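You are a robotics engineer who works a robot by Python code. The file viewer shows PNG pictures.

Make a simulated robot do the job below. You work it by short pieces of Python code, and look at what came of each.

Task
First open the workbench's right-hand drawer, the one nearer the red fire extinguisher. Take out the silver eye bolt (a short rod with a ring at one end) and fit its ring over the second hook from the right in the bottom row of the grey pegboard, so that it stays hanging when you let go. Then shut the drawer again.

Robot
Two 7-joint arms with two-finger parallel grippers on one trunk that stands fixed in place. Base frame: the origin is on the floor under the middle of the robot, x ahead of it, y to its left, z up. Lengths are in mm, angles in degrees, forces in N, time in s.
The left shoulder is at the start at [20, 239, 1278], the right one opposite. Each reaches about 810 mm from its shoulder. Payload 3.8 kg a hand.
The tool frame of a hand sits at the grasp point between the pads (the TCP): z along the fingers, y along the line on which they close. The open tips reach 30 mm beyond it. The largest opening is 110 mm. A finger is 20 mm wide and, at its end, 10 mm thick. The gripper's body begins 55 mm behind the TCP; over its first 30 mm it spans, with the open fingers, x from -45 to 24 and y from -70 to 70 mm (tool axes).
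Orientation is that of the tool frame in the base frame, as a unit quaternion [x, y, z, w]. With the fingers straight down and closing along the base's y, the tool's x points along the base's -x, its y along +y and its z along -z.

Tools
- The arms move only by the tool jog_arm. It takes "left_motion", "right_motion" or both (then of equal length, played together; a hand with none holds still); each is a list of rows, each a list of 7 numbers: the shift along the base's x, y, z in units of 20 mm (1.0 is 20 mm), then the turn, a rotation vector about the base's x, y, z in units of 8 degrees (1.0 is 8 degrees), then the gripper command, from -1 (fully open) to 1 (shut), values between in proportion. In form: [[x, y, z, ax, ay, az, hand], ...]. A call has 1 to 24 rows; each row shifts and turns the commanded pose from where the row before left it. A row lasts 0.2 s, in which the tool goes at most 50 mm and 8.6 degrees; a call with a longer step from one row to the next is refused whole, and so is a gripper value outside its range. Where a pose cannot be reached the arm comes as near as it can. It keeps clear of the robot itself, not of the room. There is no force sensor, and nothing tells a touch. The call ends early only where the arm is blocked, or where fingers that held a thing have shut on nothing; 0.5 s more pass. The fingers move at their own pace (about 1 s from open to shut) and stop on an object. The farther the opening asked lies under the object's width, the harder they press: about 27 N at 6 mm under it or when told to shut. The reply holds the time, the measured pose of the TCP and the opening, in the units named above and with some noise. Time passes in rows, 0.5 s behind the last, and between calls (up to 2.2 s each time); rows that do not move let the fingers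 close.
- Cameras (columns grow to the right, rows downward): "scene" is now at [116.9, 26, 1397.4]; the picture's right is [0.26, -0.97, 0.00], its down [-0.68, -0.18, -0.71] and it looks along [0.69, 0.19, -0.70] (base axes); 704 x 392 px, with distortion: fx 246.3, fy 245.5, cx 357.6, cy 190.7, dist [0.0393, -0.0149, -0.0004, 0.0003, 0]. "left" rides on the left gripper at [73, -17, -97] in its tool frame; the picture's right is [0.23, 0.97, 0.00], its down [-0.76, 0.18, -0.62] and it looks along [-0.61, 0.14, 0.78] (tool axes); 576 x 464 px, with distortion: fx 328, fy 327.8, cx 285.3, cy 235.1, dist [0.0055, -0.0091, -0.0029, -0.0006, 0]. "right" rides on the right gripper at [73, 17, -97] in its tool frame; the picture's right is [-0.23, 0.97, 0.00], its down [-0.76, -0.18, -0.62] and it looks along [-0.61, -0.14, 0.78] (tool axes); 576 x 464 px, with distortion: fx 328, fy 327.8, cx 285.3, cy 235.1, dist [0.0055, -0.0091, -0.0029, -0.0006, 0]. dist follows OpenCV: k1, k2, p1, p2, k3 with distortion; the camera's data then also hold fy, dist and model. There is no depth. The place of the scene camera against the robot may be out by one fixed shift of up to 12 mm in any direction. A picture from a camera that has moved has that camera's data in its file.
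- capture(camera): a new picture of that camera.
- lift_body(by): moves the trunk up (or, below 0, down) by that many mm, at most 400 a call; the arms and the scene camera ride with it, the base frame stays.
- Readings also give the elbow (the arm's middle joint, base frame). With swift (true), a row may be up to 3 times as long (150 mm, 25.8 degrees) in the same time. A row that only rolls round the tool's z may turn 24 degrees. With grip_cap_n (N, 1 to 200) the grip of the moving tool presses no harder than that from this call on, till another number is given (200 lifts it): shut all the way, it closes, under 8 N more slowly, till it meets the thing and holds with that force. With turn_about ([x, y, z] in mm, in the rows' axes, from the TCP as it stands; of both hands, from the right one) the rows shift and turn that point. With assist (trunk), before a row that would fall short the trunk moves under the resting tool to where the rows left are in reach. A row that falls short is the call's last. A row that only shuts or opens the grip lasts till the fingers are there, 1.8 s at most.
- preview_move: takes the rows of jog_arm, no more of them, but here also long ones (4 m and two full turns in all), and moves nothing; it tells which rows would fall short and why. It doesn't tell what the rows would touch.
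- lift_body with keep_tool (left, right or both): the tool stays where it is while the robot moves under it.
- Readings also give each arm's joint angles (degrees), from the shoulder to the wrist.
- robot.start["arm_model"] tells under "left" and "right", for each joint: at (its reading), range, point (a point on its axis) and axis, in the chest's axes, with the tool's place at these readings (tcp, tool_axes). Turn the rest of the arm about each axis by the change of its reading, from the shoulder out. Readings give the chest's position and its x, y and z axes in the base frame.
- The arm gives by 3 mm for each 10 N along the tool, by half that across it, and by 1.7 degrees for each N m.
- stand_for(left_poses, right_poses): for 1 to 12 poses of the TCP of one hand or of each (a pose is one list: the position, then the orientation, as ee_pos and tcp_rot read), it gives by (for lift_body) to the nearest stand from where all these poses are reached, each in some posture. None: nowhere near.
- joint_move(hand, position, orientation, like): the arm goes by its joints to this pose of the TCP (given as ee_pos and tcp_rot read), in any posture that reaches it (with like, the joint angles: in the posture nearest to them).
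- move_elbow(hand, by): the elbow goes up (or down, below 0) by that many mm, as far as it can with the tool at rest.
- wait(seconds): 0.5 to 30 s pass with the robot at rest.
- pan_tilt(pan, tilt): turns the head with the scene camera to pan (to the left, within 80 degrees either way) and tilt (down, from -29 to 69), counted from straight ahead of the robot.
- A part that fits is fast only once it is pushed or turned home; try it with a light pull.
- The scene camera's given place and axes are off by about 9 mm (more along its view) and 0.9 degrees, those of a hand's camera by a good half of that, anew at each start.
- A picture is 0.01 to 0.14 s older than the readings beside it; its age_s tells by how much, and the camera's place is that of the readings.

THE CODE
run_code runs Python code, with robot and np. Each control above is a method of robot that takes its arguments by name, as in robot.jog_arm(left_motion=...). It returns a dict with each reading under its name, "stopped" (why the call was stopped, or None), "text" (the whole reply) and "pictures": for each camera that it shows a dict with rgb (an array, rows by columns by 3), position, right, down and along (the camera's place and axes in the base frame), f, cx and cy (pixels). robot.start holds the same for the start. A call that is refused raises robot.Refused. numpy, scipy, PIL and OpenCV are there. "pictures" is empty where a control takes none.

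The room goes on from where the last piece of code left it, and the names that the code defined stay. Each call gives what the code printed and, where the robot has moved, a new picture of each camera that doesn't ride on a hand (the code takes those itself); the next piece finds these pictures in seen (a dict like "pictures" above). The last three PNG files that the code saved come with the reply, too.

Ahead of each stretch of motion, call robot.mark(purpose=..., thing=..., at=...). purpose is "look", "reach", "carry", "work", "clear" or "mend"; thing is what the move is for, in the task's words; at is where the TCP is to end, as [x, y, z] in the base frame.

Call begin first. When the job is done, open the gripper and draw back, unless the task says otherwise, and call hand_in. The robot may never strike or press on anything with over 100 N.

Request:
begin()

```text
The code runs in /workdir/runs/start0.
t: 0.0
left_ee_pos: [425.6, 399.4, 1452.1]
left_tcp_rot: [-0.001, 1.0, 0.0, 0.0]
left_opening: 110.1
left_joint angles: [-26.0, 143.2, 40.5, 58.9, 131.2, -112.6, 8.5]
left_elbow: [158.8, 415.7, 1510.1]
right_ee_pos: [420.8, -23.7, 1479.9]
right_tcp_rot: [0.0, 1.0, 0.0, 0.001]
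right_opening: 110.1
right_joint angles: [141.3, -2.2, -109.2, 41.7, -39.9, 115.2, -133.4]
right_elbow: [228.6, -197.3, 1524.4]
trunk travel left (down, up): [-375.0, 195.0]
chest position: [-0.2, -0.7, 1277.9]
chest axes: [[1.0, 0.0, 0.0], [0.0, 1.0, 0.0], [0.0, 0.0, 1.0]]
head pan, tilt: [15.2, 44.5]
at 0 s; pictures: scene
```

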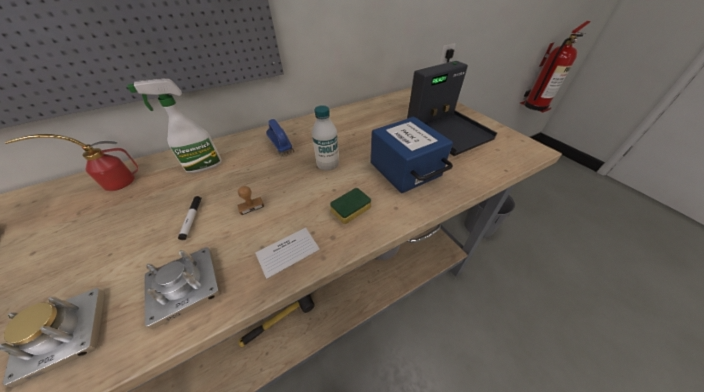

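```python
import json, cv2
from PIL import Image
s=robot.start
for k,v in s.items():
    if k not in('pictures',): print(k, v)
print(s['pictures'].keys())
for k,v in s['pictures']['scene'].items():
    if k!='rgb': print(k,v)
def save(p,name,scale=2,crop=None):
    im=Image.fromarray(p['rgb'] if isinstance(p,dict) else p)
    if crop: im=im.crop(crop)
    im=im.resize((int(im.width*scale),int(im.height*scale)),Image.LANCZOS)
    im.save(name)
S0=s['pictures']['scene']
save(S0,'s0.png',2)
r=robot.capture(camera='left'); L0=r['pictures']['left']; save(L0,'l0.png',1.5)
r=robot.capture(camera='right'); R0=r['pictures']['right']; save(R0,'r0.png',1.5)
print(r['text'])
```

```text
stopped None
text t: 0.0
left_ee_pos: [425.6, 399.4, 1452.1]
left_tcp_rot: [-0.001, 1.0, 0.0, 0.0]
left_opening: 110.1
left_joint angles: [-26.0, 143.2, 40.5, 58.9, 131.2, -112.6, 8.5]
left_elbow: [158.8, 415.7, 1510.1]
right_ee_pos: [420.8, -23.7, 1479.9]
right_tcp_rot: [0.0, 1.0, 0.0, 0.001]
right_opening: 110.1
right_joint angles: [141.3, -2.2, -109.2, 41.7, -39.9, 115.2, -133.4]
right_elbow: [228.6, -197.3, 1524.4]
trunk travel left (down, up): [-375.0, 195.0]
chest position: [-0.2, -0.7, 1277.9]
chest axes: [[1.0, 0.0, 0.0], [0.0, 1.0, 0.0], [0.0, 0.0, 1.0]]
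head pan, tilt: [15.2, 44.5]
t 0.0
left_ee_pos [425.6, 399.4, 1452.1]
left_tcp_rot [-0.001, 1.0, 0.0, 0.0]
left_opening 110.1
left_joint angles [-26.0, 143.2, 40.5, 58.9, 131.2, -112.6, 8.5]
left_elbow [158.8, 415.7, 1510.1]
right_ee_pos [420.8, -23.7, 1479.9]
right_tcp_rot [0.0, 1.0, 0.0, 0.001]
right_opening 110.1
right_joint angles [141.3, -2.2, -109.2, 41.7, -39.9, 115.2, -133.4]
right_elbow [228.6, -197.3, 1524.4]
trunk travel left (down, up) [-375.0, 195.0]
chest position [-0.2, -0.7, 1277.9]
chest axes [[1.0, 0.0, 0.0], [0.0, 1.0, 0.0], [0.0, 0.0, 1.0]]
head pan, tilt [15.2, 44.5]
arm_model {'left': {'at': [-26.0, 143.18, 40.45, 58.88, 131.19, -112.65, 8.46], 'range': [[-66.0, 170.0], [-23.0, 147.0], [-147.0, 147.0], [2.0, 144.0], [-164.0, 164.0], [-115.0, 115.0], [-172.0, 172.0]], 'point': [[20.0, 169.8, 0.0], [20.0, 238.8, 0.0], [53.9, 296.8, 69.6], [158.4, 416.7, 232.4], [241.1, 426.9, 287.1], [425.9, 399.6, 365.2], [425.9, 399.6, 310.2]], 'axis': [[0.0, -1.0, 0.0], [0.8988, 0.0, -0.4383], [-0.3509, -0.5993, -0.7195], [0.3833, 0.6091, -0.6943], [-0.9128, 0.1349, -0.3855], [-0.1461, -0.9893, -0.0002], [-0.0005, -0.0001, 1.0]], 'slides': [False, False, False, False, False, False, False], 'tcp': [426.0, 399.7, 175.2], 'tool_axes': [[-1.0, -0.001, -0.0005], [-0.001, 1.0, 0.0001], [0.0005, 0.0001, -1.0]]}, 'right': {'at': [141.32, -2.23, -109.24, 41.65, -39.88, 115.16, -133.44], 'range': [[-66.0, 170.0], [-23.0, 147.0], [-147.0, 147.0], [2.0, 144.0], [-164.0, 164.0], [-115.0, 115.0], [-172.0, 172.0]], 'point': [[20.0, -169.8, 0.0], [20.0, -238.8, 0.0], [80.4, -235.0, 75.4], [228.3, -198.4, 244.5], [294.6, -156.0, 305.7], [420.6, -23.2, 392.1], [420.6, -23.1, 337.1]], 'axis': [[0.0, -1.0, 0.0], [0.7806, 0.0, -0.625], [0.6245, 0.0389, 0.78], [-0.7451, 0.3292, 0.5801],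 [0.6223, 0.6561, 0.4269], [-0.7257, 0.6881, 0.0003], [0.0011, 0.0016, -1.0]], 'slides': [False, False, False, False, False, False, False], 'tcp': [420.8, -22.9, 202.1], 'tool_axes': [[-1.0, 0.0006, -0.0011], [0.0006, 1.0, 0.0016], [0.0011, 0.0016, -1.0]]}}
dict_keys(['scene', 'right', 'left'])
position [ 116.9   26.  1397.4]
right [ 0.262  -0.9651  0.    ]
down [-0.6759 -0.1835 -0.7138]
along [ 0.6889  0.187  -0.7003]
f 246.3
cx 357.6
cy 190.7
fy 245.5
dist [ 0.0393 -0.0149 -0.0004  0.0003  0.    ]
model radial
age_s 0.063
taken
at 0 s; pictures: s0.png, l0.png, r0.png
```

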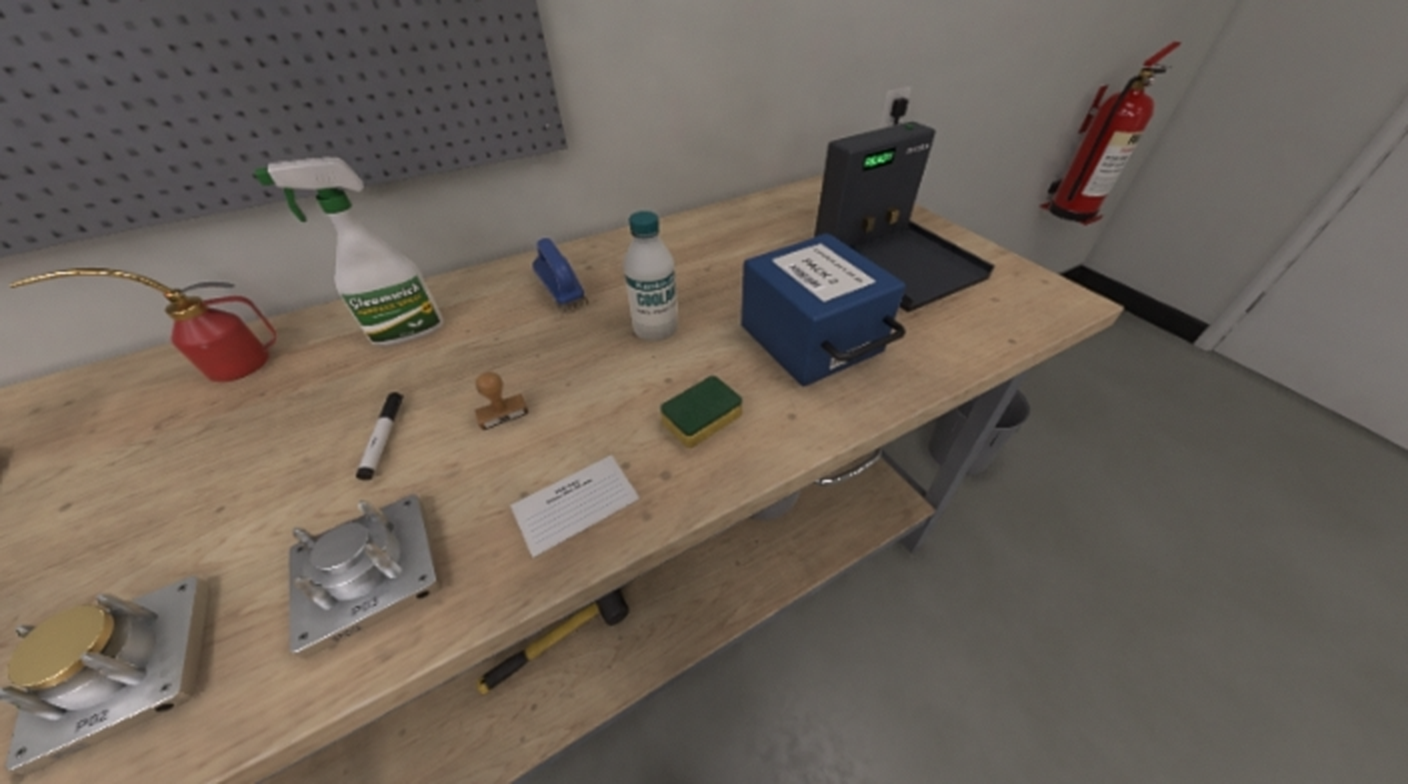

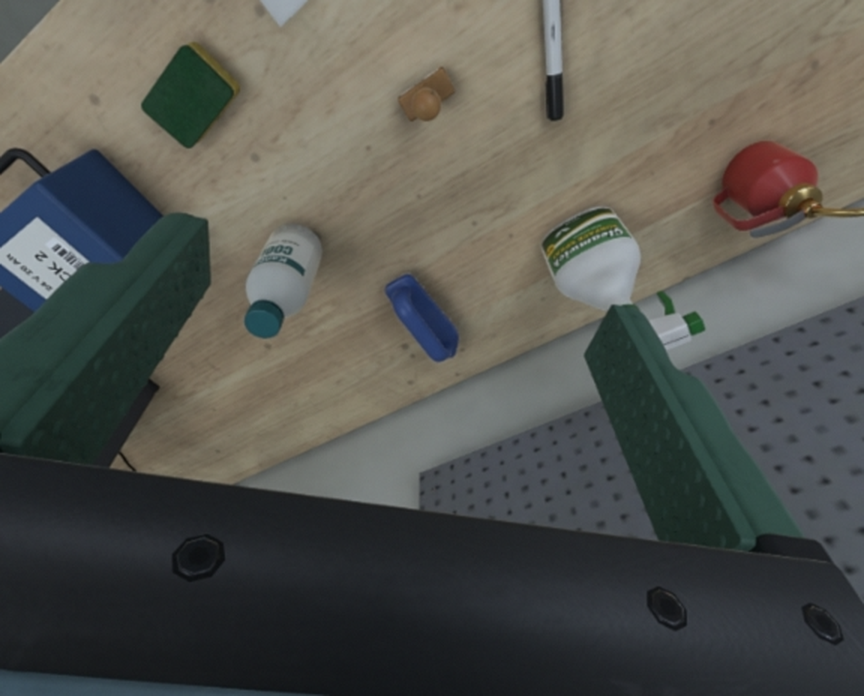

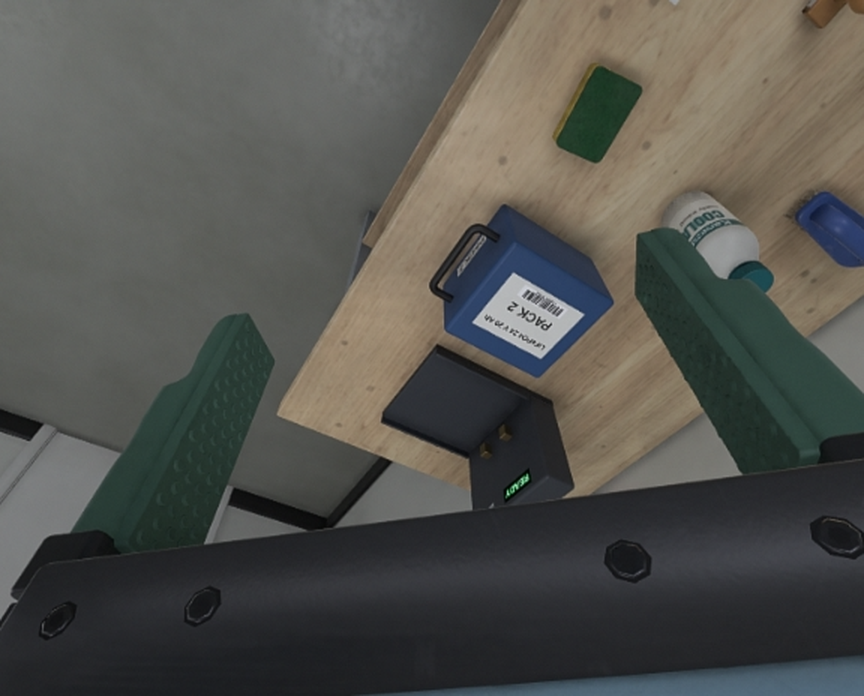

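```python
from scipy.spatial.transform import Rotation as Rot
from scipy.optimize import least_squares
np.set_printoptions(precision=2,suppress=True,linewidth=150)
def K(p): return np.array([[p['f'],0,p['cx']],[0,p.get('fy',p['f']),p['cy']],[0,0,1.]])
def Rc(p):
    M=np.array([p['right'],p['down'],p['along']],float).T
    u,_,vt=np.linalg.svd(M); return u@vt
def ray(p,uv):
    n=cv2.undistortPoints(np.array([[uv]],float),K(p),np.array(p['dist'],float))[0,0]
    d=Rc(p)@np.array([n[0],n[1],1.]); return np.array(p['position'],float),d/np.linalg.norm(d)
def proj(p,X):
    X=np.atleast_2d(np.array(X,float)); c=(X-np.array(p['position']))@Rc(p)
    uv,_=cv2.projectPoints(c,np.zeros(3),np.zeros(3),K(p),np.array(p['dist'],float)); return uv[:,0]
def onplane(p,uv,n,d):
    o,v=ray(p,uv); n=np.array(n,float); return o+v*(d-o@n)/(v@n)
def onz(p,uv,z): return onplane(p,uv,[0,0,1],z)
def tri(*obs):
    A=np.zeros((3,3));b=np.zeros(3);rs=[ray(p,uv) for p,uv in obs]
    for o,d in rs:
        P=np.eye(3)-np.outer(d,d);A+=P;b+=P@o
    X=np.linalg.solve(A,b)
    return X,np.array([np.linalg.norm(np.cross(X-o,d)) for o,d in rs])
print('corner',tri((S0,(1122/2,309/2)),(R0,(278/1.5,414/1.5))))
print('cap',tri((S0,(644/2,218/2)),(L0,(263/1.5,321/1.5))))
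print('card',tri((S0,(638/2,496/2)),(R0,(676/1.5,3/1.5))))
print('card',tri((S0,(613/2,456/2)),(L0,(281/1.5,26/1.5)),(R0,(676/1.5,3/1.5))))
print('pen',tri((S0,(396/2,395/2)),(L0,(556/1.5,119/1.5))))
robot.mark(purpose='look',thing='grey pegboard',at=s['left_ee_pos'])
r=robot.pan_tilt(pan=42,tilt=8)
print(r['text'])
S1=r['pictures']['scene'] if r['pictures'] else robot.capture(camera='scene')['pictures']['scene']
save(S1,'s1.png',2)
```

```text
corner (array([ 963.85, -455.08,  890.62]), array([0.26, 0.26]))
cap (array([ 699.85,  278.4 , 1093.65]), array([6.16, 6.16]))
card (array([456.63, 257.2 , 814.9 ]), array([31.27, 31.27]))
card (array([443.3 , 245.31, 912.41]), array([6.46, 4.35, 7.61]))
pen (array([462.94, 570.81, 905.25]), array([2.86, 2.86]))
t: 1.4
left_ee_pos: [425.6, 399.4, 1452.1]
left_tcp_rot: [-0.001, 1.0, 0.0, 0.0]
left_opening: 110.1
left_joint angles: [-26.0, 143.2, 40.5, 58.9, 131.2, -112.6, 8.5]
left_elbow: [158.8, 415.7, 1510.1]
right_ee_pos: [420.8, -23.7, 1479.9]
right_tcp_rot: [0.0, 1.0, 0.0, 0.001]
right_opening: 110.1
right_joint angles: [141.3, -2.2, -109.2, 41.7, -39.9, 115.2, -133.4]
right_elbow: [228.6, -197.3, 1524.4]
trunk travel left (down, up): [-375.0, 195.0]
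chest position: [-0.2, -0.7, 1277.9]
chest axes: [[1.0, 0.0, 0.0], [0.0, 1.0, 0.0], [0.0, 0.0, 1.0]]
head pan, tilt: [42.1, 8.0]
at 1 s; pictures: scene, s1.png
```

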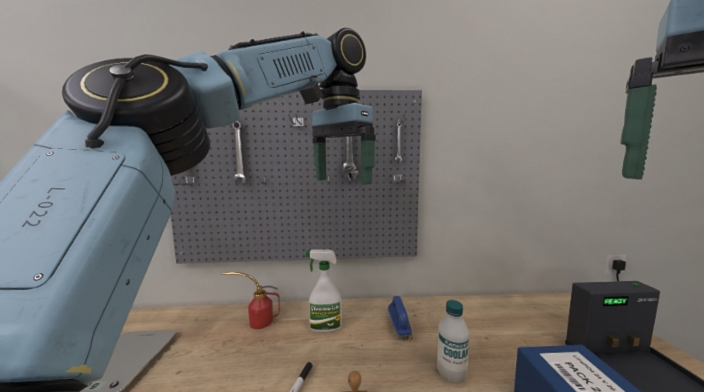

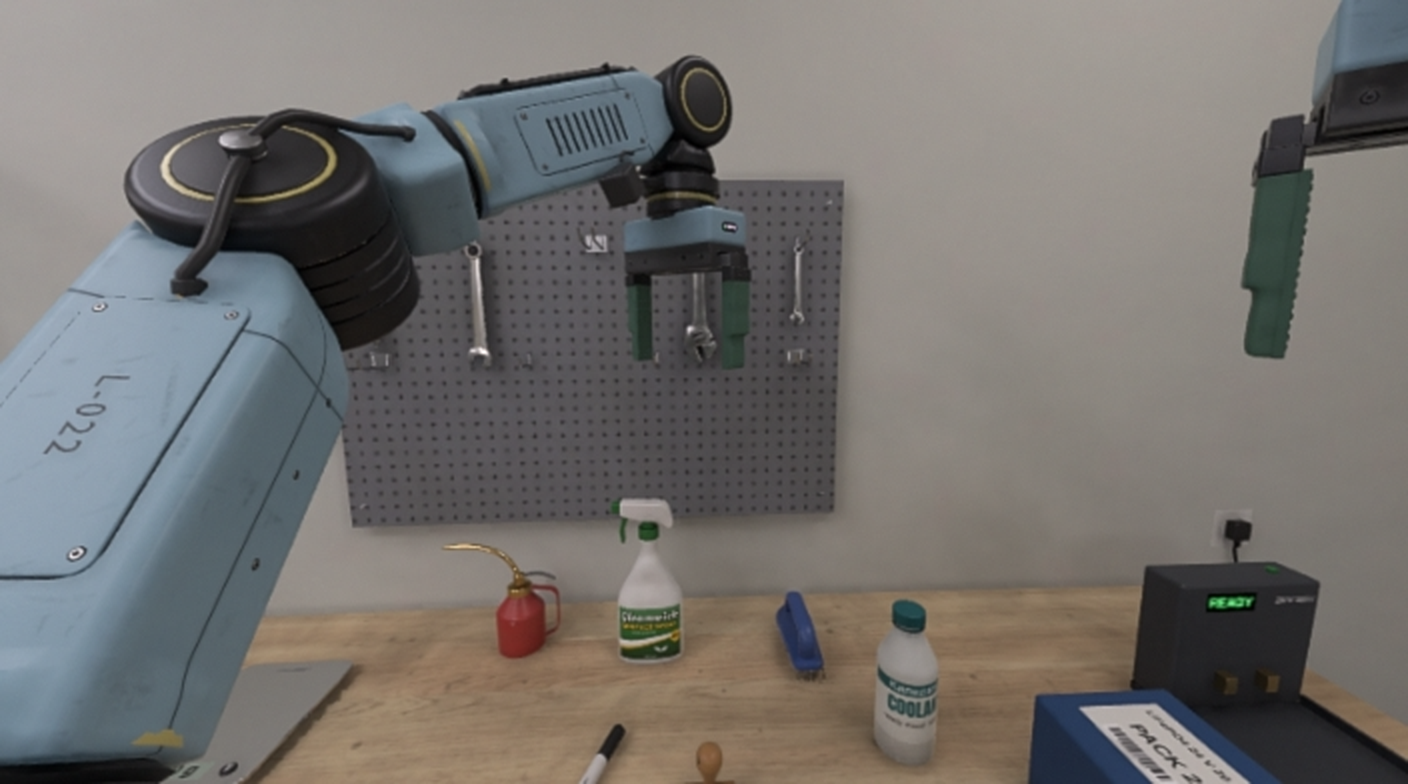

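```python
def avgcap(cam,n=6):
    ps=[robot.capture(camera=cam)['pictures'][cam] for _ in range(n)]
    p=dict(ps[-1]); p['rgb']=np.mean([q['rgb'].astype(float) for q in ps],0).round().astype(np.uint8)
    for k in('position','right','down','along'): p[k]=np.mean([q[k] for q in ps],0)
    return p
S1=avgcap('scene',4)
save(S1,'a.png',5,(160,80,440,270))
save(S0,'b.png',6,(360,170,540,290))
ZT=900
for uv in [(1122,309),(830,461),(560,596),(200,775)]:
    print('front',onz(S0,np.array(uv)/2,ZT))
for uv in [(278,414),(360,270),(522,2)]:
    print('frontR',onz(R0,np.array(uv)/1.5,ZT))
for uv in [(275,614),(700,597),(1140,586)]:
    print('back',onz(S1,np.array(uv)/2,ZT))
print('peg corner',tri((S1,(834/2,512/2)),(L0,(420/1.5,473/1.5)),(S0,(567/2,149/2))))
print(robot.capture(camera='scene')['text'])
```

```text
front [ 948.21 -446.47  900.  ]
front [507.45 -14.77 900.  ]
front [271.81 227.44 900.  ]
front [ 73.8  432.66 900.  ]
frontR [ 955.44 -448.66  900.  ]
frontR [ 689.09 -193.35  900.  ]
frontR [408.64  88.98 900.  ]
back [ 205.16 1286.5   900.  ]
back [775.36 722.08 900.  ]
back [1427.19   78.65  900.  ]
peg corner (array([ 933.58,  513.48, 1084.69]), array([4.26, 8.98, 9.73]))
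taken
at 1 s; pictures: a.png, b.png
```

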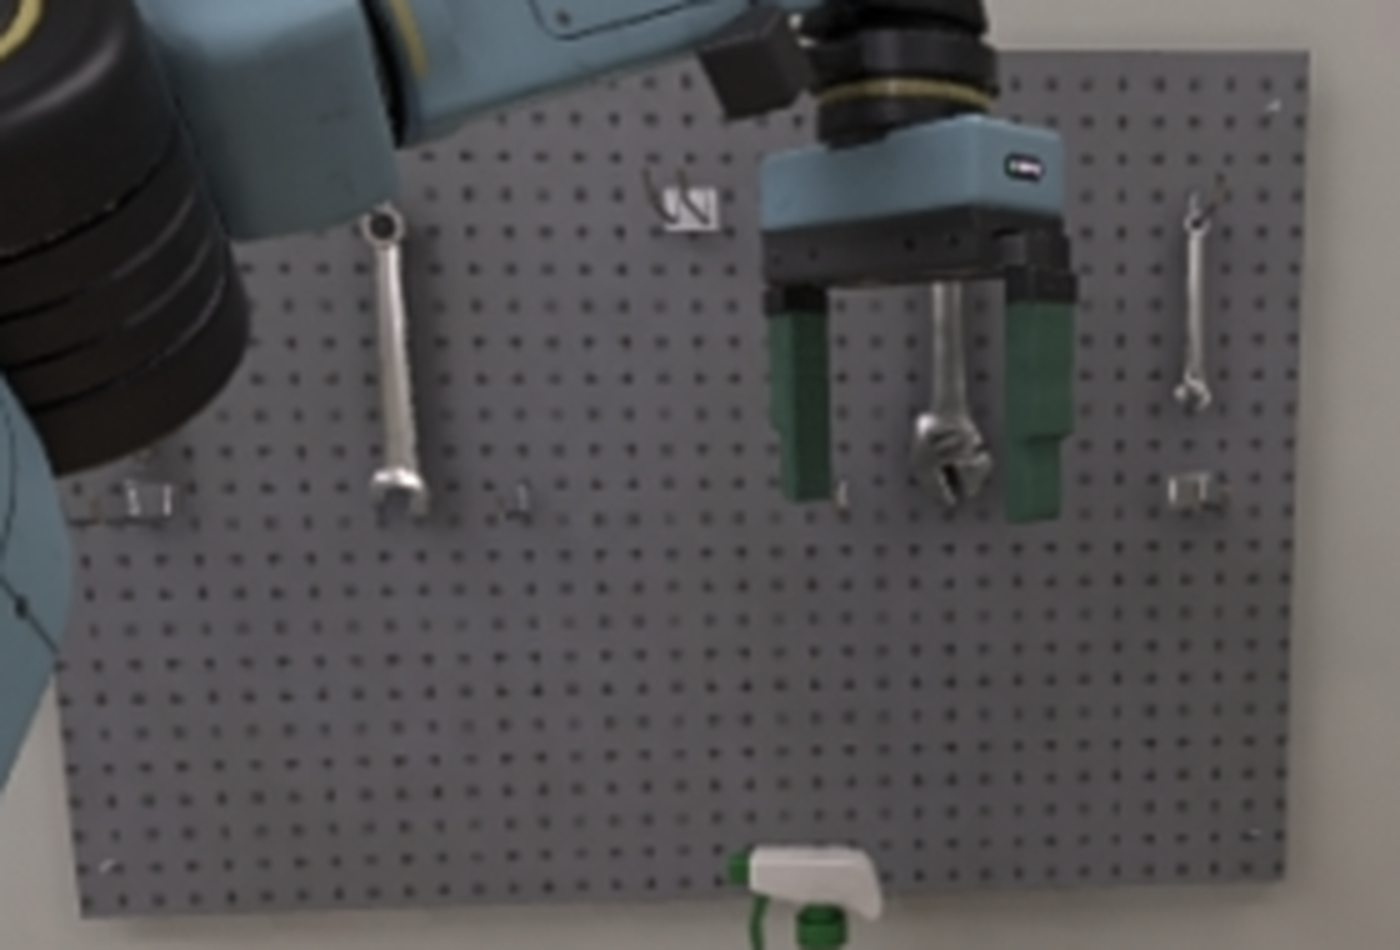

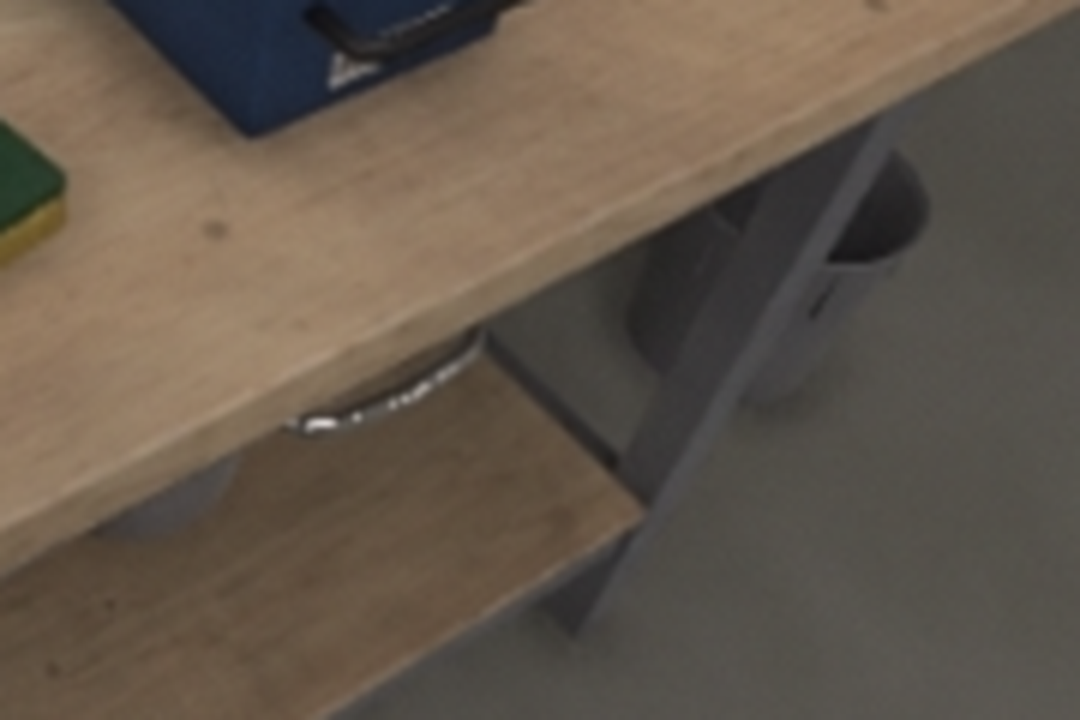

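```python
a=np.radians(45)
U=np.array([np.cos(a),np.sin(a),0]);V=np.array([-np.sin(a),np.cos(a),0]);Z=np.array([0,0,1.])
B=np.array([U,V,Z]).T
def tb(X): return np.array(X)@B
def fb(u,v,z): return B@np.array([u,v,z],float)
robot.mark(purpose='reach',thing="right-hand drawer's handle",at=[421,-24,1230])
r=robot.pan_tilt(pan=-8,tilt=35)
r=robot.lift_body(by=-250)
print(r['text'])
S2=avgcap('scene',4)
save(S2,'s2.png',2)
R2=avgcap('right',2); save(R2,'r2.png',1.5)
L2=avgcap('left',2)
print(S2['position'])
```

```text
t: 6.6
left_ee_pos: [425.5, 397.8, 1203.8]
left_tcp_rot: [0.0, 1.0, 0.0, 0.0]
left_opening: 110.1
left_joint angles: [-26.0, 143.2, 40.4, 58.9, 131.2, -112.6, 8.4]
left_elbow: [160.1, 415.5, 1262.3]
right_ee_pos: [420.6, -22.6, 1230.1]
right_tcp_rot: [0.001, 1.0, 0.0, 0.001]
right_opening: 110.1
right_joint angles: [141.3, -2.2, -109.1, 41.6, -40.1, 115.3, -133.4]
right_elbow: [227.6, -198.0, 1274.4]
trunk travel left (down, up): [-125.0, 445.0]
chest position: [1.0, 0.3, 1029.0]
chest axes: [[1.0, 0.0, 0.0], [0.0, 1.0, 0.0], [0.0, 0.0, 1.0]]
head pan, tilt: [-8.1, 35.1]
[ 128.2  -15.2 1164.7]
at 7 s; pictures: scene, s2.png, r2.png
```

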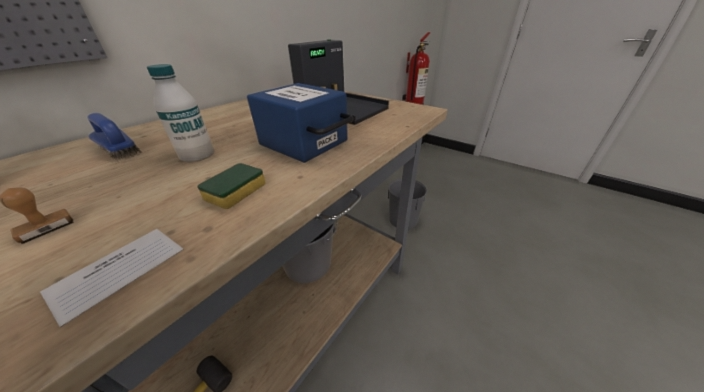

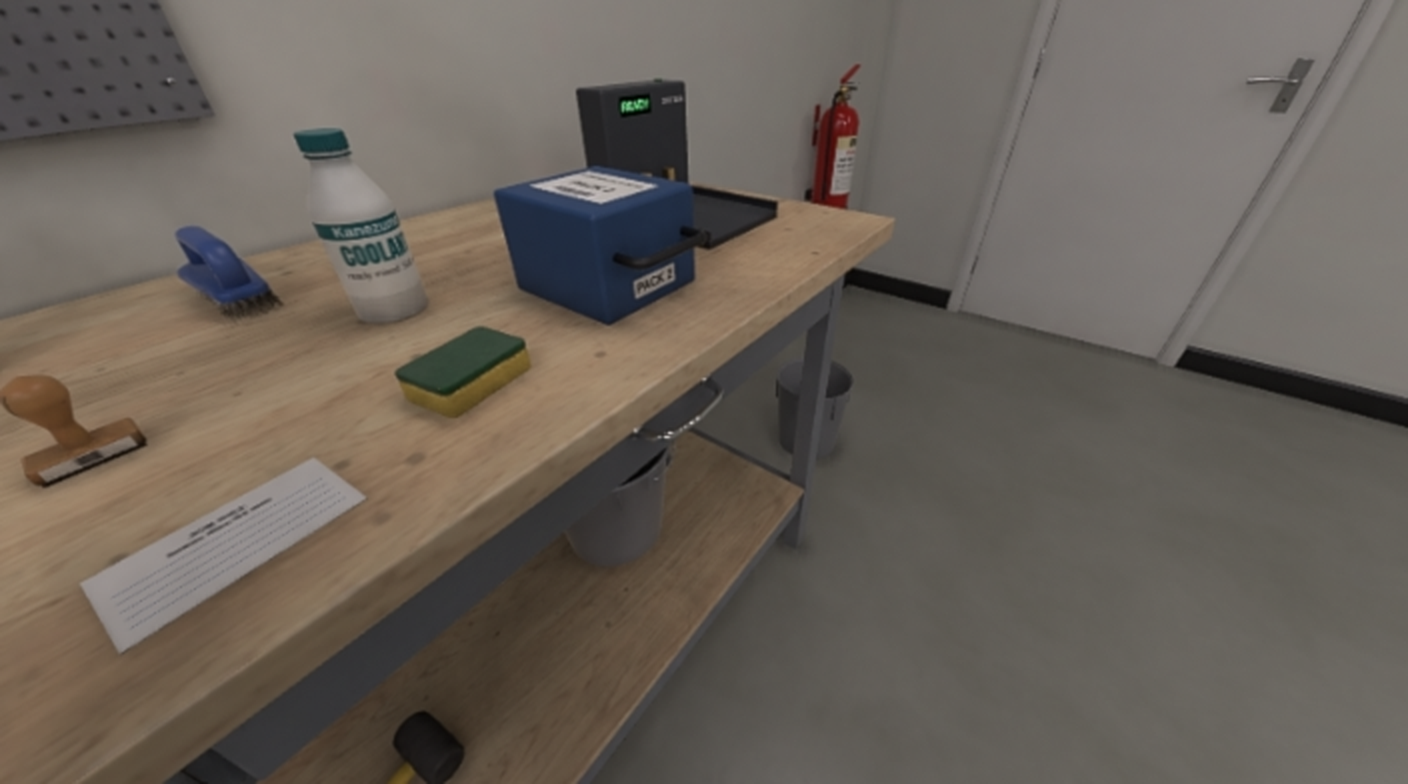

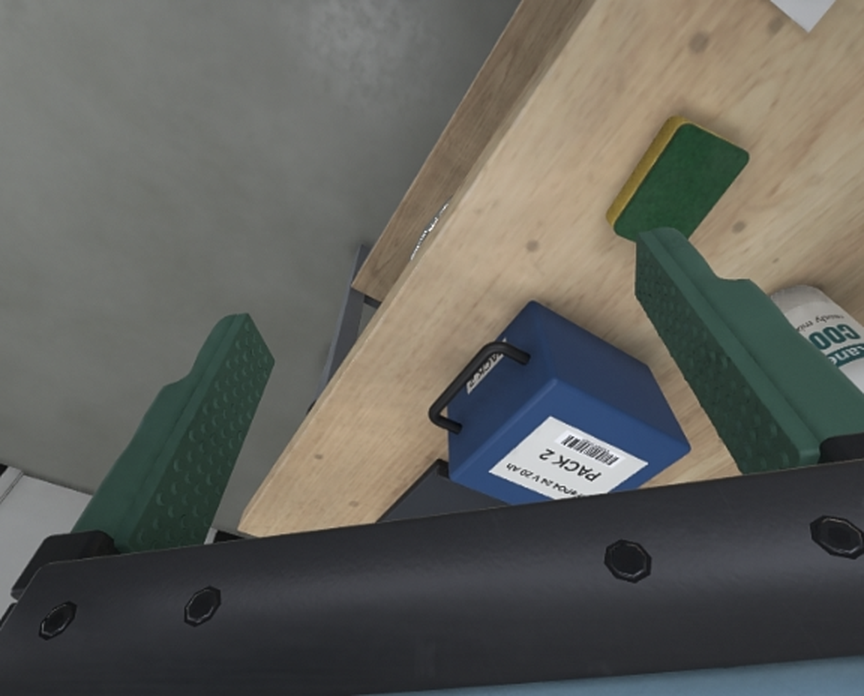

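```python
save(S2,'a.png',10,(300,170,380,240))
save(S0,'b.png',10,(390,205,460,260))
save(R2,'c.png',10,(255,115,325,195))
def T(*o):
    X,e=tri(*o); return tb(X),e
print('corner',T((S0,(1122/2,309/2)),(R0,(278/1.5,414/1.5)),(S2,(894/2,219/2)),(R2,(238/1.5,528/1.5))))
print('card',T((S0,(613/2,456/2)),(S2,(315/2,458/2))))
print('card',T((R0,(676/1.5,3/1.5)),(R2,(809/1.5,32/1.5))))
print('card2',T((S0,(638/2,496/2)),(S2,(366/2,497/2))))
print('card3',T((S0,(533/2,556/2)),(S2,(120/2,652/2))))
print('knot',T((S0,(792/2,416/2)),(S2,(600/2,354/2))))
print('knot',T((R0,(502/1.5,160/1.5)),(R2,(532/1.5,246/1.5))))
print('knot',T((S0,(792/2,416/2)),(S2,(600/2,354/2)),(R0,(502/1.5,160/1.5)),(R2,(532/1.5,246/1.5))))
print('peg',T((S0,(567/2,149/2)),(S2,(214/2,116/2))))
AM=s['arm_model']
def fk(hand,q,chest,full=False):
    m=AM[hand]; R=np.eye(3); t=np.zeros(3); pts=[]
    for i in range(7):
        p=np.array(m['point'][i]);ax=np.array(m['axis'][i]);ax=ax/np.linalg.norm(ax)
        pts.append(R@p+t+chest)
        Ri=Rot.from_rotvec(ax*np.radians(q[i]-m['at'][i])).as_matrix()
        t=R@(p-Ri@p)+t; R=R@Ri
    P=R@np.array(m['tcp'])+t+chest; Rt=R@np.array(m['tool_axes']).T
    return (P,Rt,np.array(pts)) if full else (P,Rt)
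def ik(hand,P,Rt,chest,q0,w=0.002):
    rg=np.array(AM[hand]['range'])
    def f(q):
        p,R=fk(hand,q,chest)
        return np.r_[p-P,np.degrees(Rot.from_matrix(R@Rt.T).as_rotvec())*3,w*(q-q0)]
    q0=np.array(q0,float)
    sol=least_squares(f,np.clip(q0,rg[:,0]+2.1,rg[:,1]-2.1),bounds=(rg[:,0]+2,rg[:,1]-2),max_nfev=100)
    return sol.x,np.linalg.norm(sol.fun[:6])
for h in('left','right'): print(fk(h,np.zeros(7),np.zeros(3),True))
```

```text
corner (array([ 358.09, -997.6 ,  895.12]), array([1.17, 1.12, 0.7 , 1.4 ]))
card (array([ 490.99, -140.63,  897.14]), array([0.58, 0.58]))
card (array([ 498.47, -136.97,  903.73]), array([1.11, 1.11]))
card2 (array([ 424.93, -145.93,  892.42]), array([1.11, 1.11]))
card3 (array([411.59, -19.7 , 894.68]), array([0.97, 0.97]))
knot (array([ 434.81, -375.67,  895.45]), array([0.11, 0.11]))
knot (array([ 435.09, -374.93,  905.5 ]), array([0.67, 0.67]))
knot (array([ 439.1 , -378.31,  892.12]), array([1.69, 0.7 , 1.45, 1.87]))
peg (array([1040.76, -296.89, 1070.3 ]), array([0.71, 0.71]))
(array([  20.17,  238.83, -810.07]), array([[-1.,  0.,  0.],
       [ 0.,  1., -0.],
       [-0., -0., -1.]]), array([[  20.  ,  169.8 ,    0.  ],
       [  20.  ,  238.8 ,    0.  ],
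       [  19.97,  238.77,  -96.73],
       [  49.6 ,  238.71, -322.39],
       [  20.07,  238.77, -417.6 ],
       [  20.14,  238.77, -620.07],
       [  20.12,  238.75, -675.07]]))
(array([  20.01, -238.82, -810.01]), array([[-1., -0.,  0.],
       [-0.,  1., -0.],
       [-0., -0., -1.]]), array([[  20.  , -169.8 ,    0.  ],
       [  20.  , -238.8 ,    0.  ],
       [  19.97, -238.76,  -96.68],
       [  49.47, -238.72, -322.38],
       [  19.89, -238.78, -417.59],
       [  19.92, -238.75, -620.01],
       [  19.95, -238.8 , -675.01]]))
at 7 s; pictures: a.png, b.png, c.png
```

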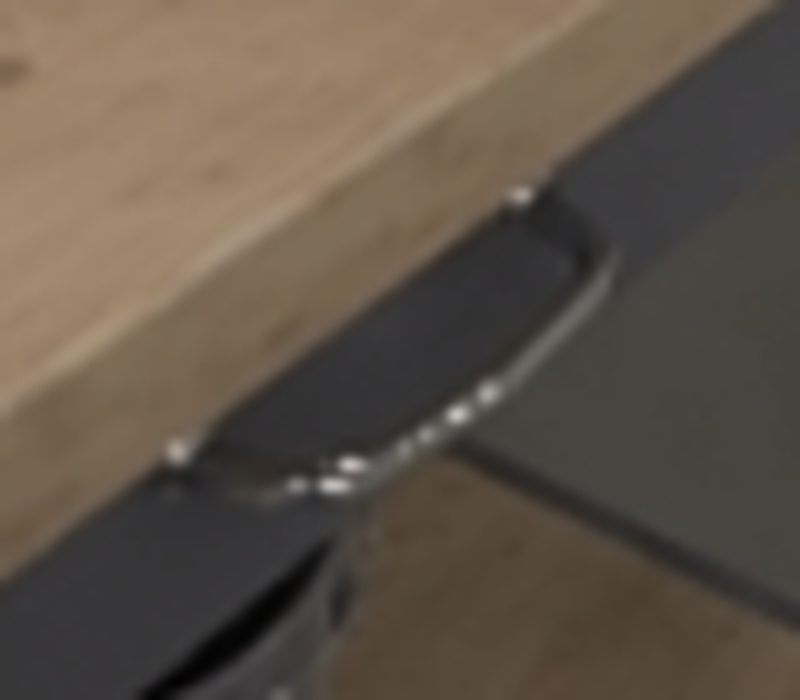

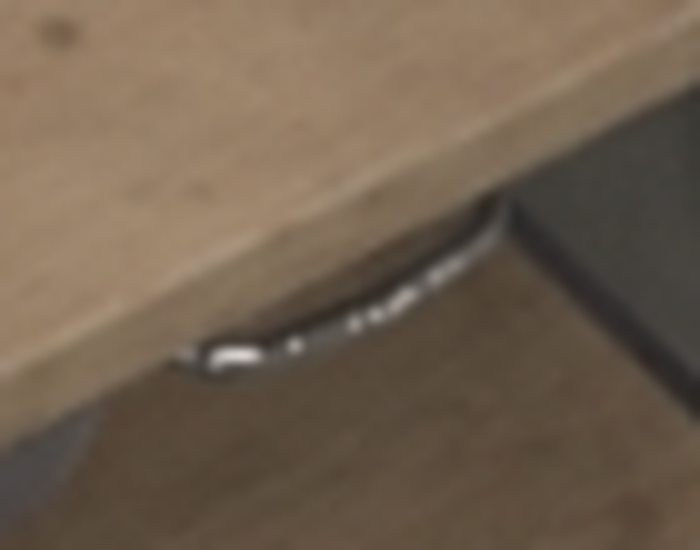

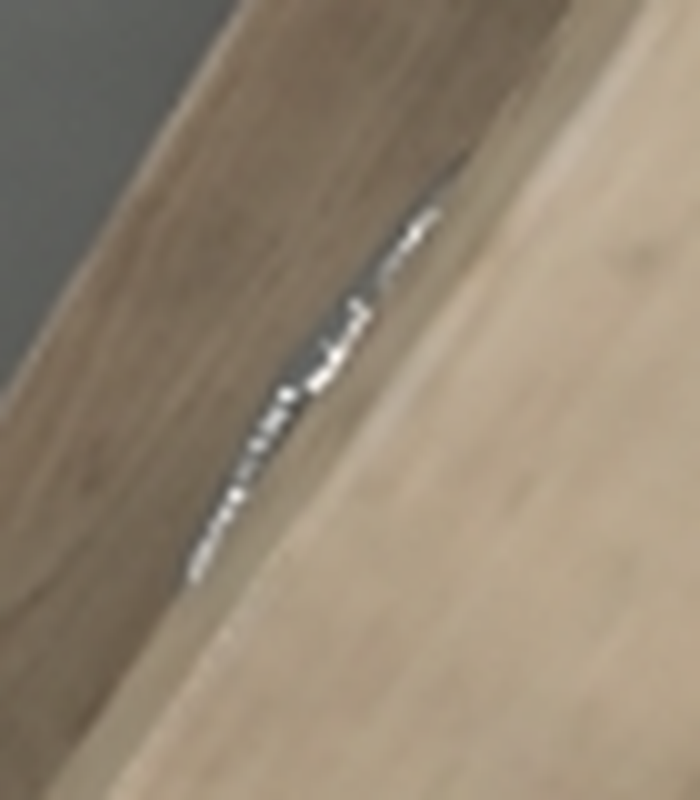

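```python
print('apex',T((S2,(342.5,212)),(S0,(425.5,236)),(R2,(283.5,154.5))))
print('apex',T((S2,(342.5,212)),(S0,(425.5,236))))
print('bendR',T((S2,(359.3,196.5)),(S0,(439,226.5))))
print('bendL',T((S2,(329,218.3)),(S0,(410.5,240.3))))
for z in(790,805,820):
    print(z,[tb(onz(S2,uv,z)) for uv in[(318.5,216),(353.5,190),(342.5,212)]])
ZT=895
for p,sc,uvs in[(S2,2,[(894,219),(640,390),(330,587),(60,762)]),(R2,1.5,[(238,528),(440,228),(595,3)])]:
    print([tb(onz(p,np.array(uv)/sc,ZT)) for uv in uvs])
print('under',[tb(onplane(S2,np.array(uv)/2,U,355)) for uv in[(892,238),(636,431),(215,747)]])
for u in(385,400): print('front',[tb(onplane(S2,np.array(uv)/2,U,u)) for uv in[(829,313),(565,530),(258,780),(213,750)]])
def mk(z,y):
    z=np.array(z,float);z/=np.linalg.norm(z);y=np.array(y,float);y=y-z*(y@z);y/=np.linalg.norm(y);return np.array([np.cross(y,z),y,z]).T
def sols(hand,P,Rt,chest,n=40,seed=0):
    rg=np.array(AM[hand]['range']);g=np.random.default_rng(seed);out=[]
    for i in range(n):
        q,e=ik(hand,P,Rt,chest,g.uniform(rg[:,0],rg[:,1]))
        if e<1: out.append((min((q-rg[:,0]).min(),(rg[:,1]-q).min()),q))
    out.sort(key=lambda t:-t[0]);return out
chest=np.array(r['chest position'])
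for name,y in(('y up',Z),('y down',-Z)):
    Rt=mk(U,y);print(name,'tool x',tb(Rt[:,0]))
    for u in(345,250,120):
        for m,q in sols('right',fb(u,-470,805),Rt,chest,20)[:3]:
            print(u,round(m),q.round(),tb(fk('right',q,chest,True)[2][3]).round())
```

```text
apex (array([ 379.77, -458.28,  776.71]), array([12.04,  1.89, 10.27]))
apex (array([ 377.74, -447.77,  784.78]), array([6.78, 6.78]))
bendR (array([ 377.46, -505.85,  794.27]), array([0.97, 0.97]))
bendL (array([ 379.42, -396.57,  797.78]), array([2.08, 2.08]))
790 [array([ 411.36, -392.18,  790.  ]), array([ 411.16, -523.8 ,  790.  ]), array([ 376.3 , -436.39,  790.  ])]
805 [array([ 398.09, -380.54,  805.  ]), array([ 397.89, -506.89,  805.  ]), array([ 364.43, -422.98,  805.  ])]
820 [array([ 384.82, -368.9 ,  820.  ]), array([ 384.63, -489.98,  820.  ]), array([ 352.57, -409.57,  820.  ])]
[array([ 359.19, -999.24,  895.  ]), array([ 358.09, -355.16,  895.  ]), array([ 364.94, -102.78,  895.  ]), array([366.63,   8.74, 895.  ])]
[array([ 356.86, -998.63,  895.  ]), array([ 354.81, -409.61,  895.  ]), array([ 356.78, -207.37,  895.  ])]
under [array([ 355.  , -997.45,  862.33]), array([ 355.  , -341.65,  855.73]), array([355.  , -27.81, 853.14])]
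front [array([ 385.  , -835.84,  769.13]), array([ 385.  , -262.96,  767.19]), array([385.  , -18.83, 768.5 ]), array([385.  , -18.34, 818.09])]
front [array([ 400.  , -871.95,  749.68]), array([ 400.  , -270.91,  747.64]), array([400.  , -14.77, 749.02]), array([400.  , -14.26, 801.05])]
y up tool x [0. 1. 0.]
345 53 [  48.   40.  -70.   91. -101.   -8. -110.] [-139. -459.  859.]
345 49 [  67.   41.  -98.   91.  -84.  -24. -113.] [-119. -488.  924.]
345 49 [  68.   41.  -98.   91.  -84.  -24. -113.] [-118. -488.  925.]
250 38 [  43.   56.  -71.  106. -103.  -14. -107.] [-228. -464.  886.]
250 38 [  41.   55.  -69.  106. -105.  -13. -106.] [-229. -462.  882.]
250 38 [  66.   57. -100.  106.  -90.  -27. -111.] [-205. -491.  941.]
120 27 [-13.  33.   6. 117. 107. -37.  22.] [-303. -288.  762.]
120 27 [-13.  37.   4. 117. 110. -33.  20.] [-313. -299.  772.]
120 27 [  27.   77.  -65.  117. -121.  -26.  -89.] [-332. -441.  947.]
y down tool x [-0. -1.  0.]
345 53 [ 39.  36. -55.  91. -38.   3.  -1.] [-141. -434.  824.]
345 53 [ 41.  37. -59.  91.  25.   2. -62.] [-141. -441.  833.]
345 47 [ 26.  24. -32.  91. -92.  19.  38.] [-127. -378.  771.]
250 38 [  7.  17.  -5. 106. -98.  40.  33.] [-169. -295.  726.]
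250 38 [ 11.  33. -20. 106. -87.  23.  35.] [-213. -357.  762.]
250 38 [ 28.  51. -51. 106.  27.   4. -63.] [-235. -436.  843.]
120 27 [-13.  36.   4. 117. -71.  34.  21.] [-311. -296.  769.]
120 27 [ -9.  16.  17. 117. -87.  56.  27.] [-236. -236.  720.]
120 27 [-13.  32.   7. 117. -74.  38.  23.] [-300. -285.  759.]
at 7 s; pictures: none, as the robot has not moved
```

```python
from scipy.spatial.transform import Slerp
from scipy.interpolate import CubicSpline, PchipInterpolator
ST=dict(r)
def pose(h): return np.array(ST[h+'_ee_pos'],float),Rot.from_quat(ST[h+'_tcp_rot']).as_matrix()
def gcmd(mm): return float(np.clip(1-2*mm/110,-1,1))
def path_rows(P0,R0,wps,g,vmax=40,wmax=7.5,n=None,ease=True,g0=None):
    # wps: list of (P,R); smooth path through them
    Ps=np.array([P0]+[w[0] for w in wps]);Rs=Rot.from_matrix([R0]+[w[1] for w in wps])
    d=[max(np.linalg.norm(Ps[i+1]-Ps[i])/vmax,np.degrees((Rs[i+1]*Rs[i].inv()).magnitude())/wmax,1e-3) for i in range(len(wps))]
    t=np.r_[0,np.cumsum(d)];cs=PchipInterpolator(t,Ps@B);sl=Slerp(t,Rs)
    N=n or max(1,int(np.ceil(t[-1])))
    while True:
        w=np.ones(N)
        if ease and N>=3: w[0]=w[-1]=.5
        tt=np.clip(np.r_[0,np.cumsum(w)]/w.sum()*t[-1],0,t[-1])
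        P=cs(tt)@B.T;R=sl(tt)
        dp=np.diff(P,axis=0);dr=np.degrees((R[1:]*R[:-1].inv()).as_rotvec())
        if n or (np.linalg.norm(dp,axis=1).max()<=min(49.5,vmax*1.2) and np.linalg.norm(dr,axis=1).max()<=min(8.5,wmax*1.15)): break
        N+=1
    gs=np.full(N,g) if g0 is None else np.linspace(g0,g,N+1)[1:]
    return np.c_[dp/20,dr/8,gs].tolist()
def show(h=None):
    for h in([h] if h else['left','right']):
        P,R=pose(h);print(h,'uvz',tb(P),'x',tb(R[:,0]),'y',tb(R[:,1]),'z',tb(R[:,2]),'open',ST[h+'_opening'],'q',ST[h+'_joint angles'],'elb',tb(ST[h+'_elbow']).round())
    print('chest',ST['chest position'],'t',ST['t'],'stopped',ST['stopped'])
def upd(r):
    ST.update(r);return r
def jog(h,rows,**kw):
    for i in range(0,len(rows),24):
        r=upd(robot.jog_arm(**{h+'_motion':rows[i:i+24]},**kw))
        if r['stopped']: print('STOPPED',r['text']);break
    show(h);return r
def prev(h,rows):
    r=robot.preview_move(**{h+'_motion':rows});print(len(rows),r['text']);return r
for y in(Z,-Z):
    rows=path_rows(*pose('right'),[(fb(240,-450,800),mk(U,y))],gcmd(50))
    prev('right',rows)
```

```text
14 every row is in reach
20 right hand would fall short: row 14, 15, 16, 17, 18, 19, 20 (row 14: joint 5 at its end (1 is at the shoulder); short by 10.0 mm and 3.0 degrees; another posture of the arm reaches the last pose; with assist the robot looks for a place from which the rows are in reach)
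at 7 s; pictures: scene
```

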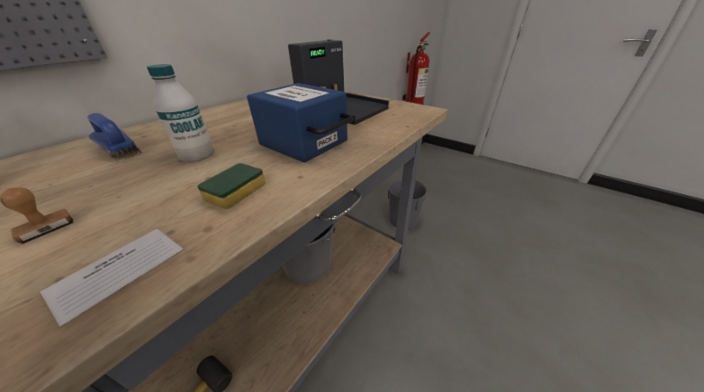

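```python
RH=mk(U,Z)
rows=path_rows(*pose('right'),[(fb(265,-450,800),RH)],gcmd(50))
ext=[list(U*90/20)+[0,0,0,0],list(-U*220/20)+[0,0,0,0]]
p=prev('right',rows+ext)
if 'every row' in p['text']:
    robot.mark(purpose='reach',thing="right-hand drawer's handle",at=fb(360,-450,800).tolist())
    jog('right',rows)
    R3=avgcap('right',3);save(R3,'r3.png',2)
    S3=avgcap('scene',3);save(S3,'s3.png',4,(250,130,550,330))
```

```text
16 every row is in reach
right uvz [ 266.79 -451.06  801.2 ] x [ 0.  1. -0.] y [0. 0. 1.] z [ 1. -0. -0.] open 50.3 q [26.4, 46.4, -48.6, 106.4, -165.0, -0.7, -55.3] elb [-222. -424.  820.]
chest [-0.2, 0.8, 1026.3] t 10.4 stopped None
at 10 s; pictures: scene, r3.png, s3.png
```

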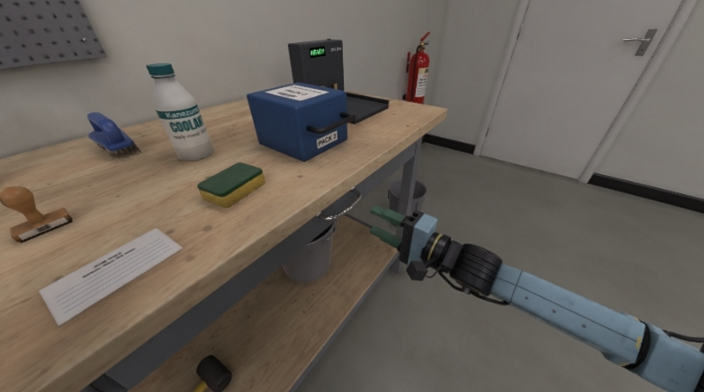

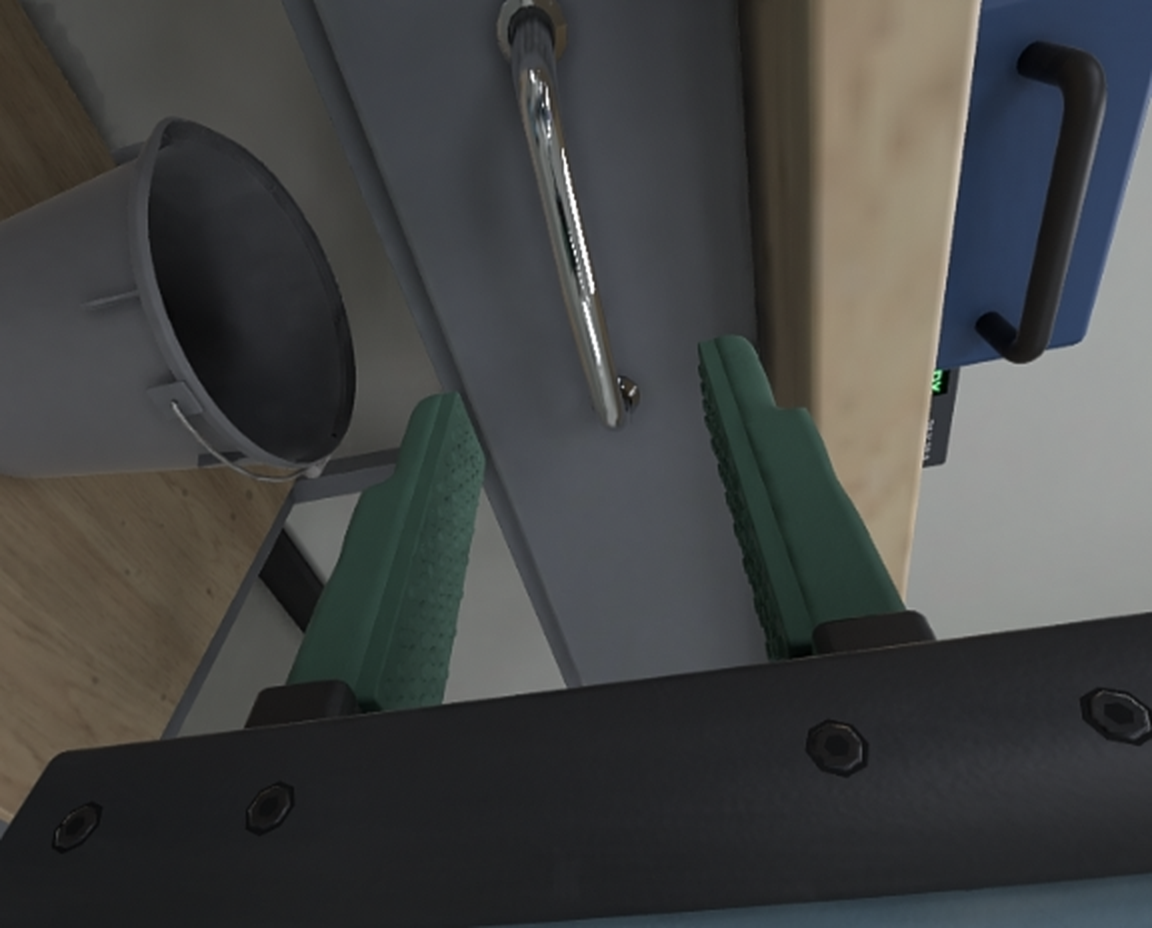

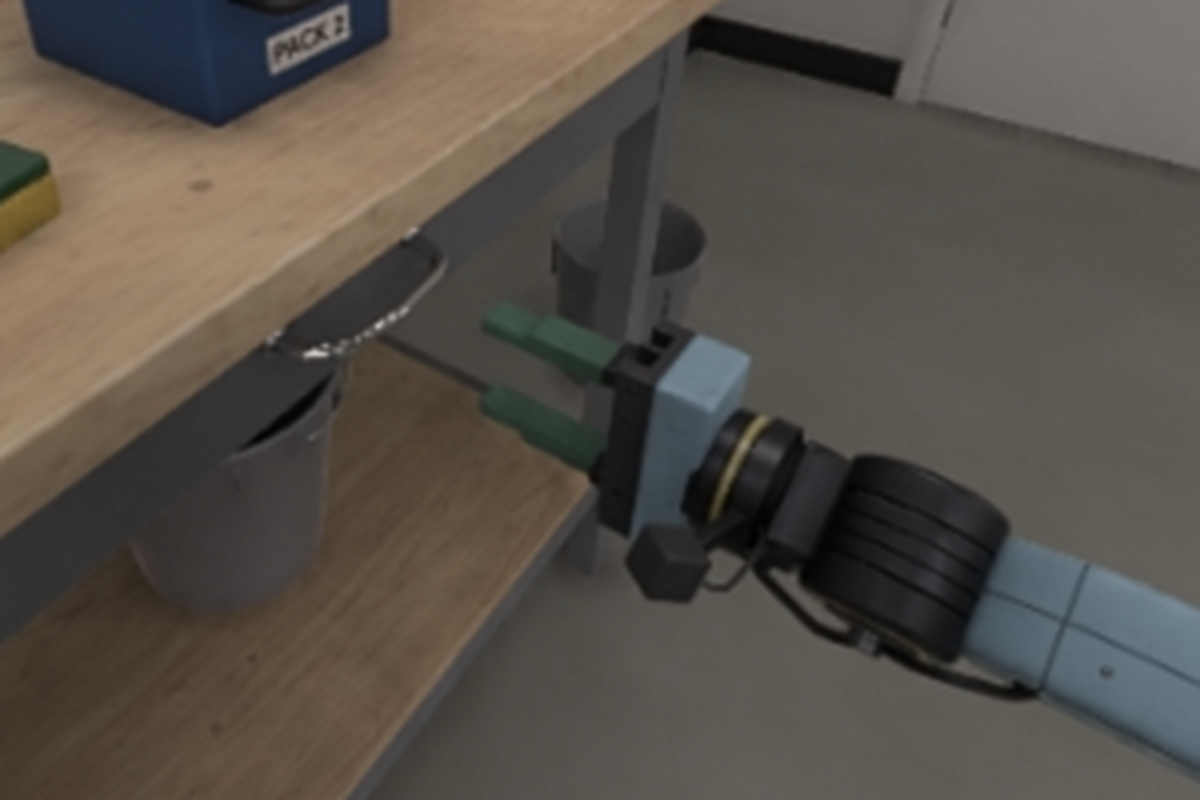

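```python
print('baseL',T((R3,(533/2,28/2)),(S2,(317.8,216.5))))
print('baseR',T((R3,(620/2,395/2)),(S2,(352.5,190.5))))
print('baseL',tb(onplane(R3,(533/2,28/2),U,400)),tb(onplane(R3,(620/2,395/2),U,400)))
for uv in[(540,110),(560,200),(580,280),(600,370)]:
    print([tb(onplane(R3,np.array(uv)/2,U,u)) for u in(355,365,375)])
print('edge top',[tb(onplane(R3,np.array(uv)/2,U,357)) for uv in[(981,5),(945,300),(908,590)]])
print('edge bot',[tb(onplane(R3,np.array(uv)/2,U,357)) for uv in[(822,5),(815,200),(810,390)]])
print('front top',[tb(onplane(R3,np.array(uv)/2,U,400)) for uv in[(738,5),(757,330)]])
print('front bot',[tb(onplane(R3,np.array(uv)/2,U,400)) for uv in[(313,2),(455,380),(581,684)]])
P,R=pose('right')
tips=[P+R@np.array([x,y,30]) for x in(-10,10) for y in(-35,-25,25,35)]
def overlay(p,pts,name,scale,crop=None,col=(255,0,0),lines=None):
    im=Image.fromarray(p['rgb']); crop=crop or (0,0,im.width,im.height)
    im=im.crop(crop); im=np.array(im.resize((int(im.width*scale),int(im.height*scale)),Image.LANCZOS))
    f=lambda X:((proj(p,X)+.5-np.array(crop[:2]))*scale).round().astype(int)
    if len(pts):
        for uv in f(pts): cv2.circle(im,tuple(int(x) for x in uv),2,col,-1)
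    for l in lines or []: cv2.polylines(im,[f(l).astype(np.int32)],False,(0,255,255),1)
    Image.fromarray(im).save(name)
overlay(S3,tips,'a.png',10,(350,190,430,250))
overlay(R3,tips,'b.png',4,(170,130,420,300))
```

```text
baseL (array([ 406.47, -389.27,  798.17]), array([4.45, 4.45]))
baseR (array([ 402.22, -516.52,  800.48]), array([6.19, 6.19]))
baseL [ 400.   -392.38  801.26] [ 400.   -521.64  803.24]
[array([ 355.  , -406.1 ,  801.42]), array([ 365.  , -407.72,  800.62]), array([ 375.  , -409.34,  799.81])]
[array([ 355.  , -428.34,  801.16]), array([ 365.  , -431.15,  800.34]), array([ 375.  , -433.97,  799.52])]
[array([ 355.  , -451.61,  801.53]), array([ 365.  , -455.67,  800.73]), array([ 375.  , -459.73,  799.93])]
[array([ 355.  , -482.49,  801.22]), array([ 365.  , -488.22,  800.41]), array([ 375.  , -493.94,  799.59])]
edge top [array([ 357.  , -408.71,  907.48]), array([ 357.  , -483.92,  907.88]), array([ 357.  , -619.77,  908.48])]
edge bot [array([ 357.  , -400.34,  871.06]), array([ 357.  , -444.92,  869.41]), array([ 357.  , -507.12,  867.82])]
front top [array([ 400.  , -400.43,  860.03]), array([ 400.  , -504.86,  859.84])]
front bot [array([ 400.  , -372.11,  741.5 ]), array([ 400.  , -499.46,  739.33]), array([ 400.  , -720.14,  742.5 ])]
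at 10 s; pictures: a.png, b.png
```

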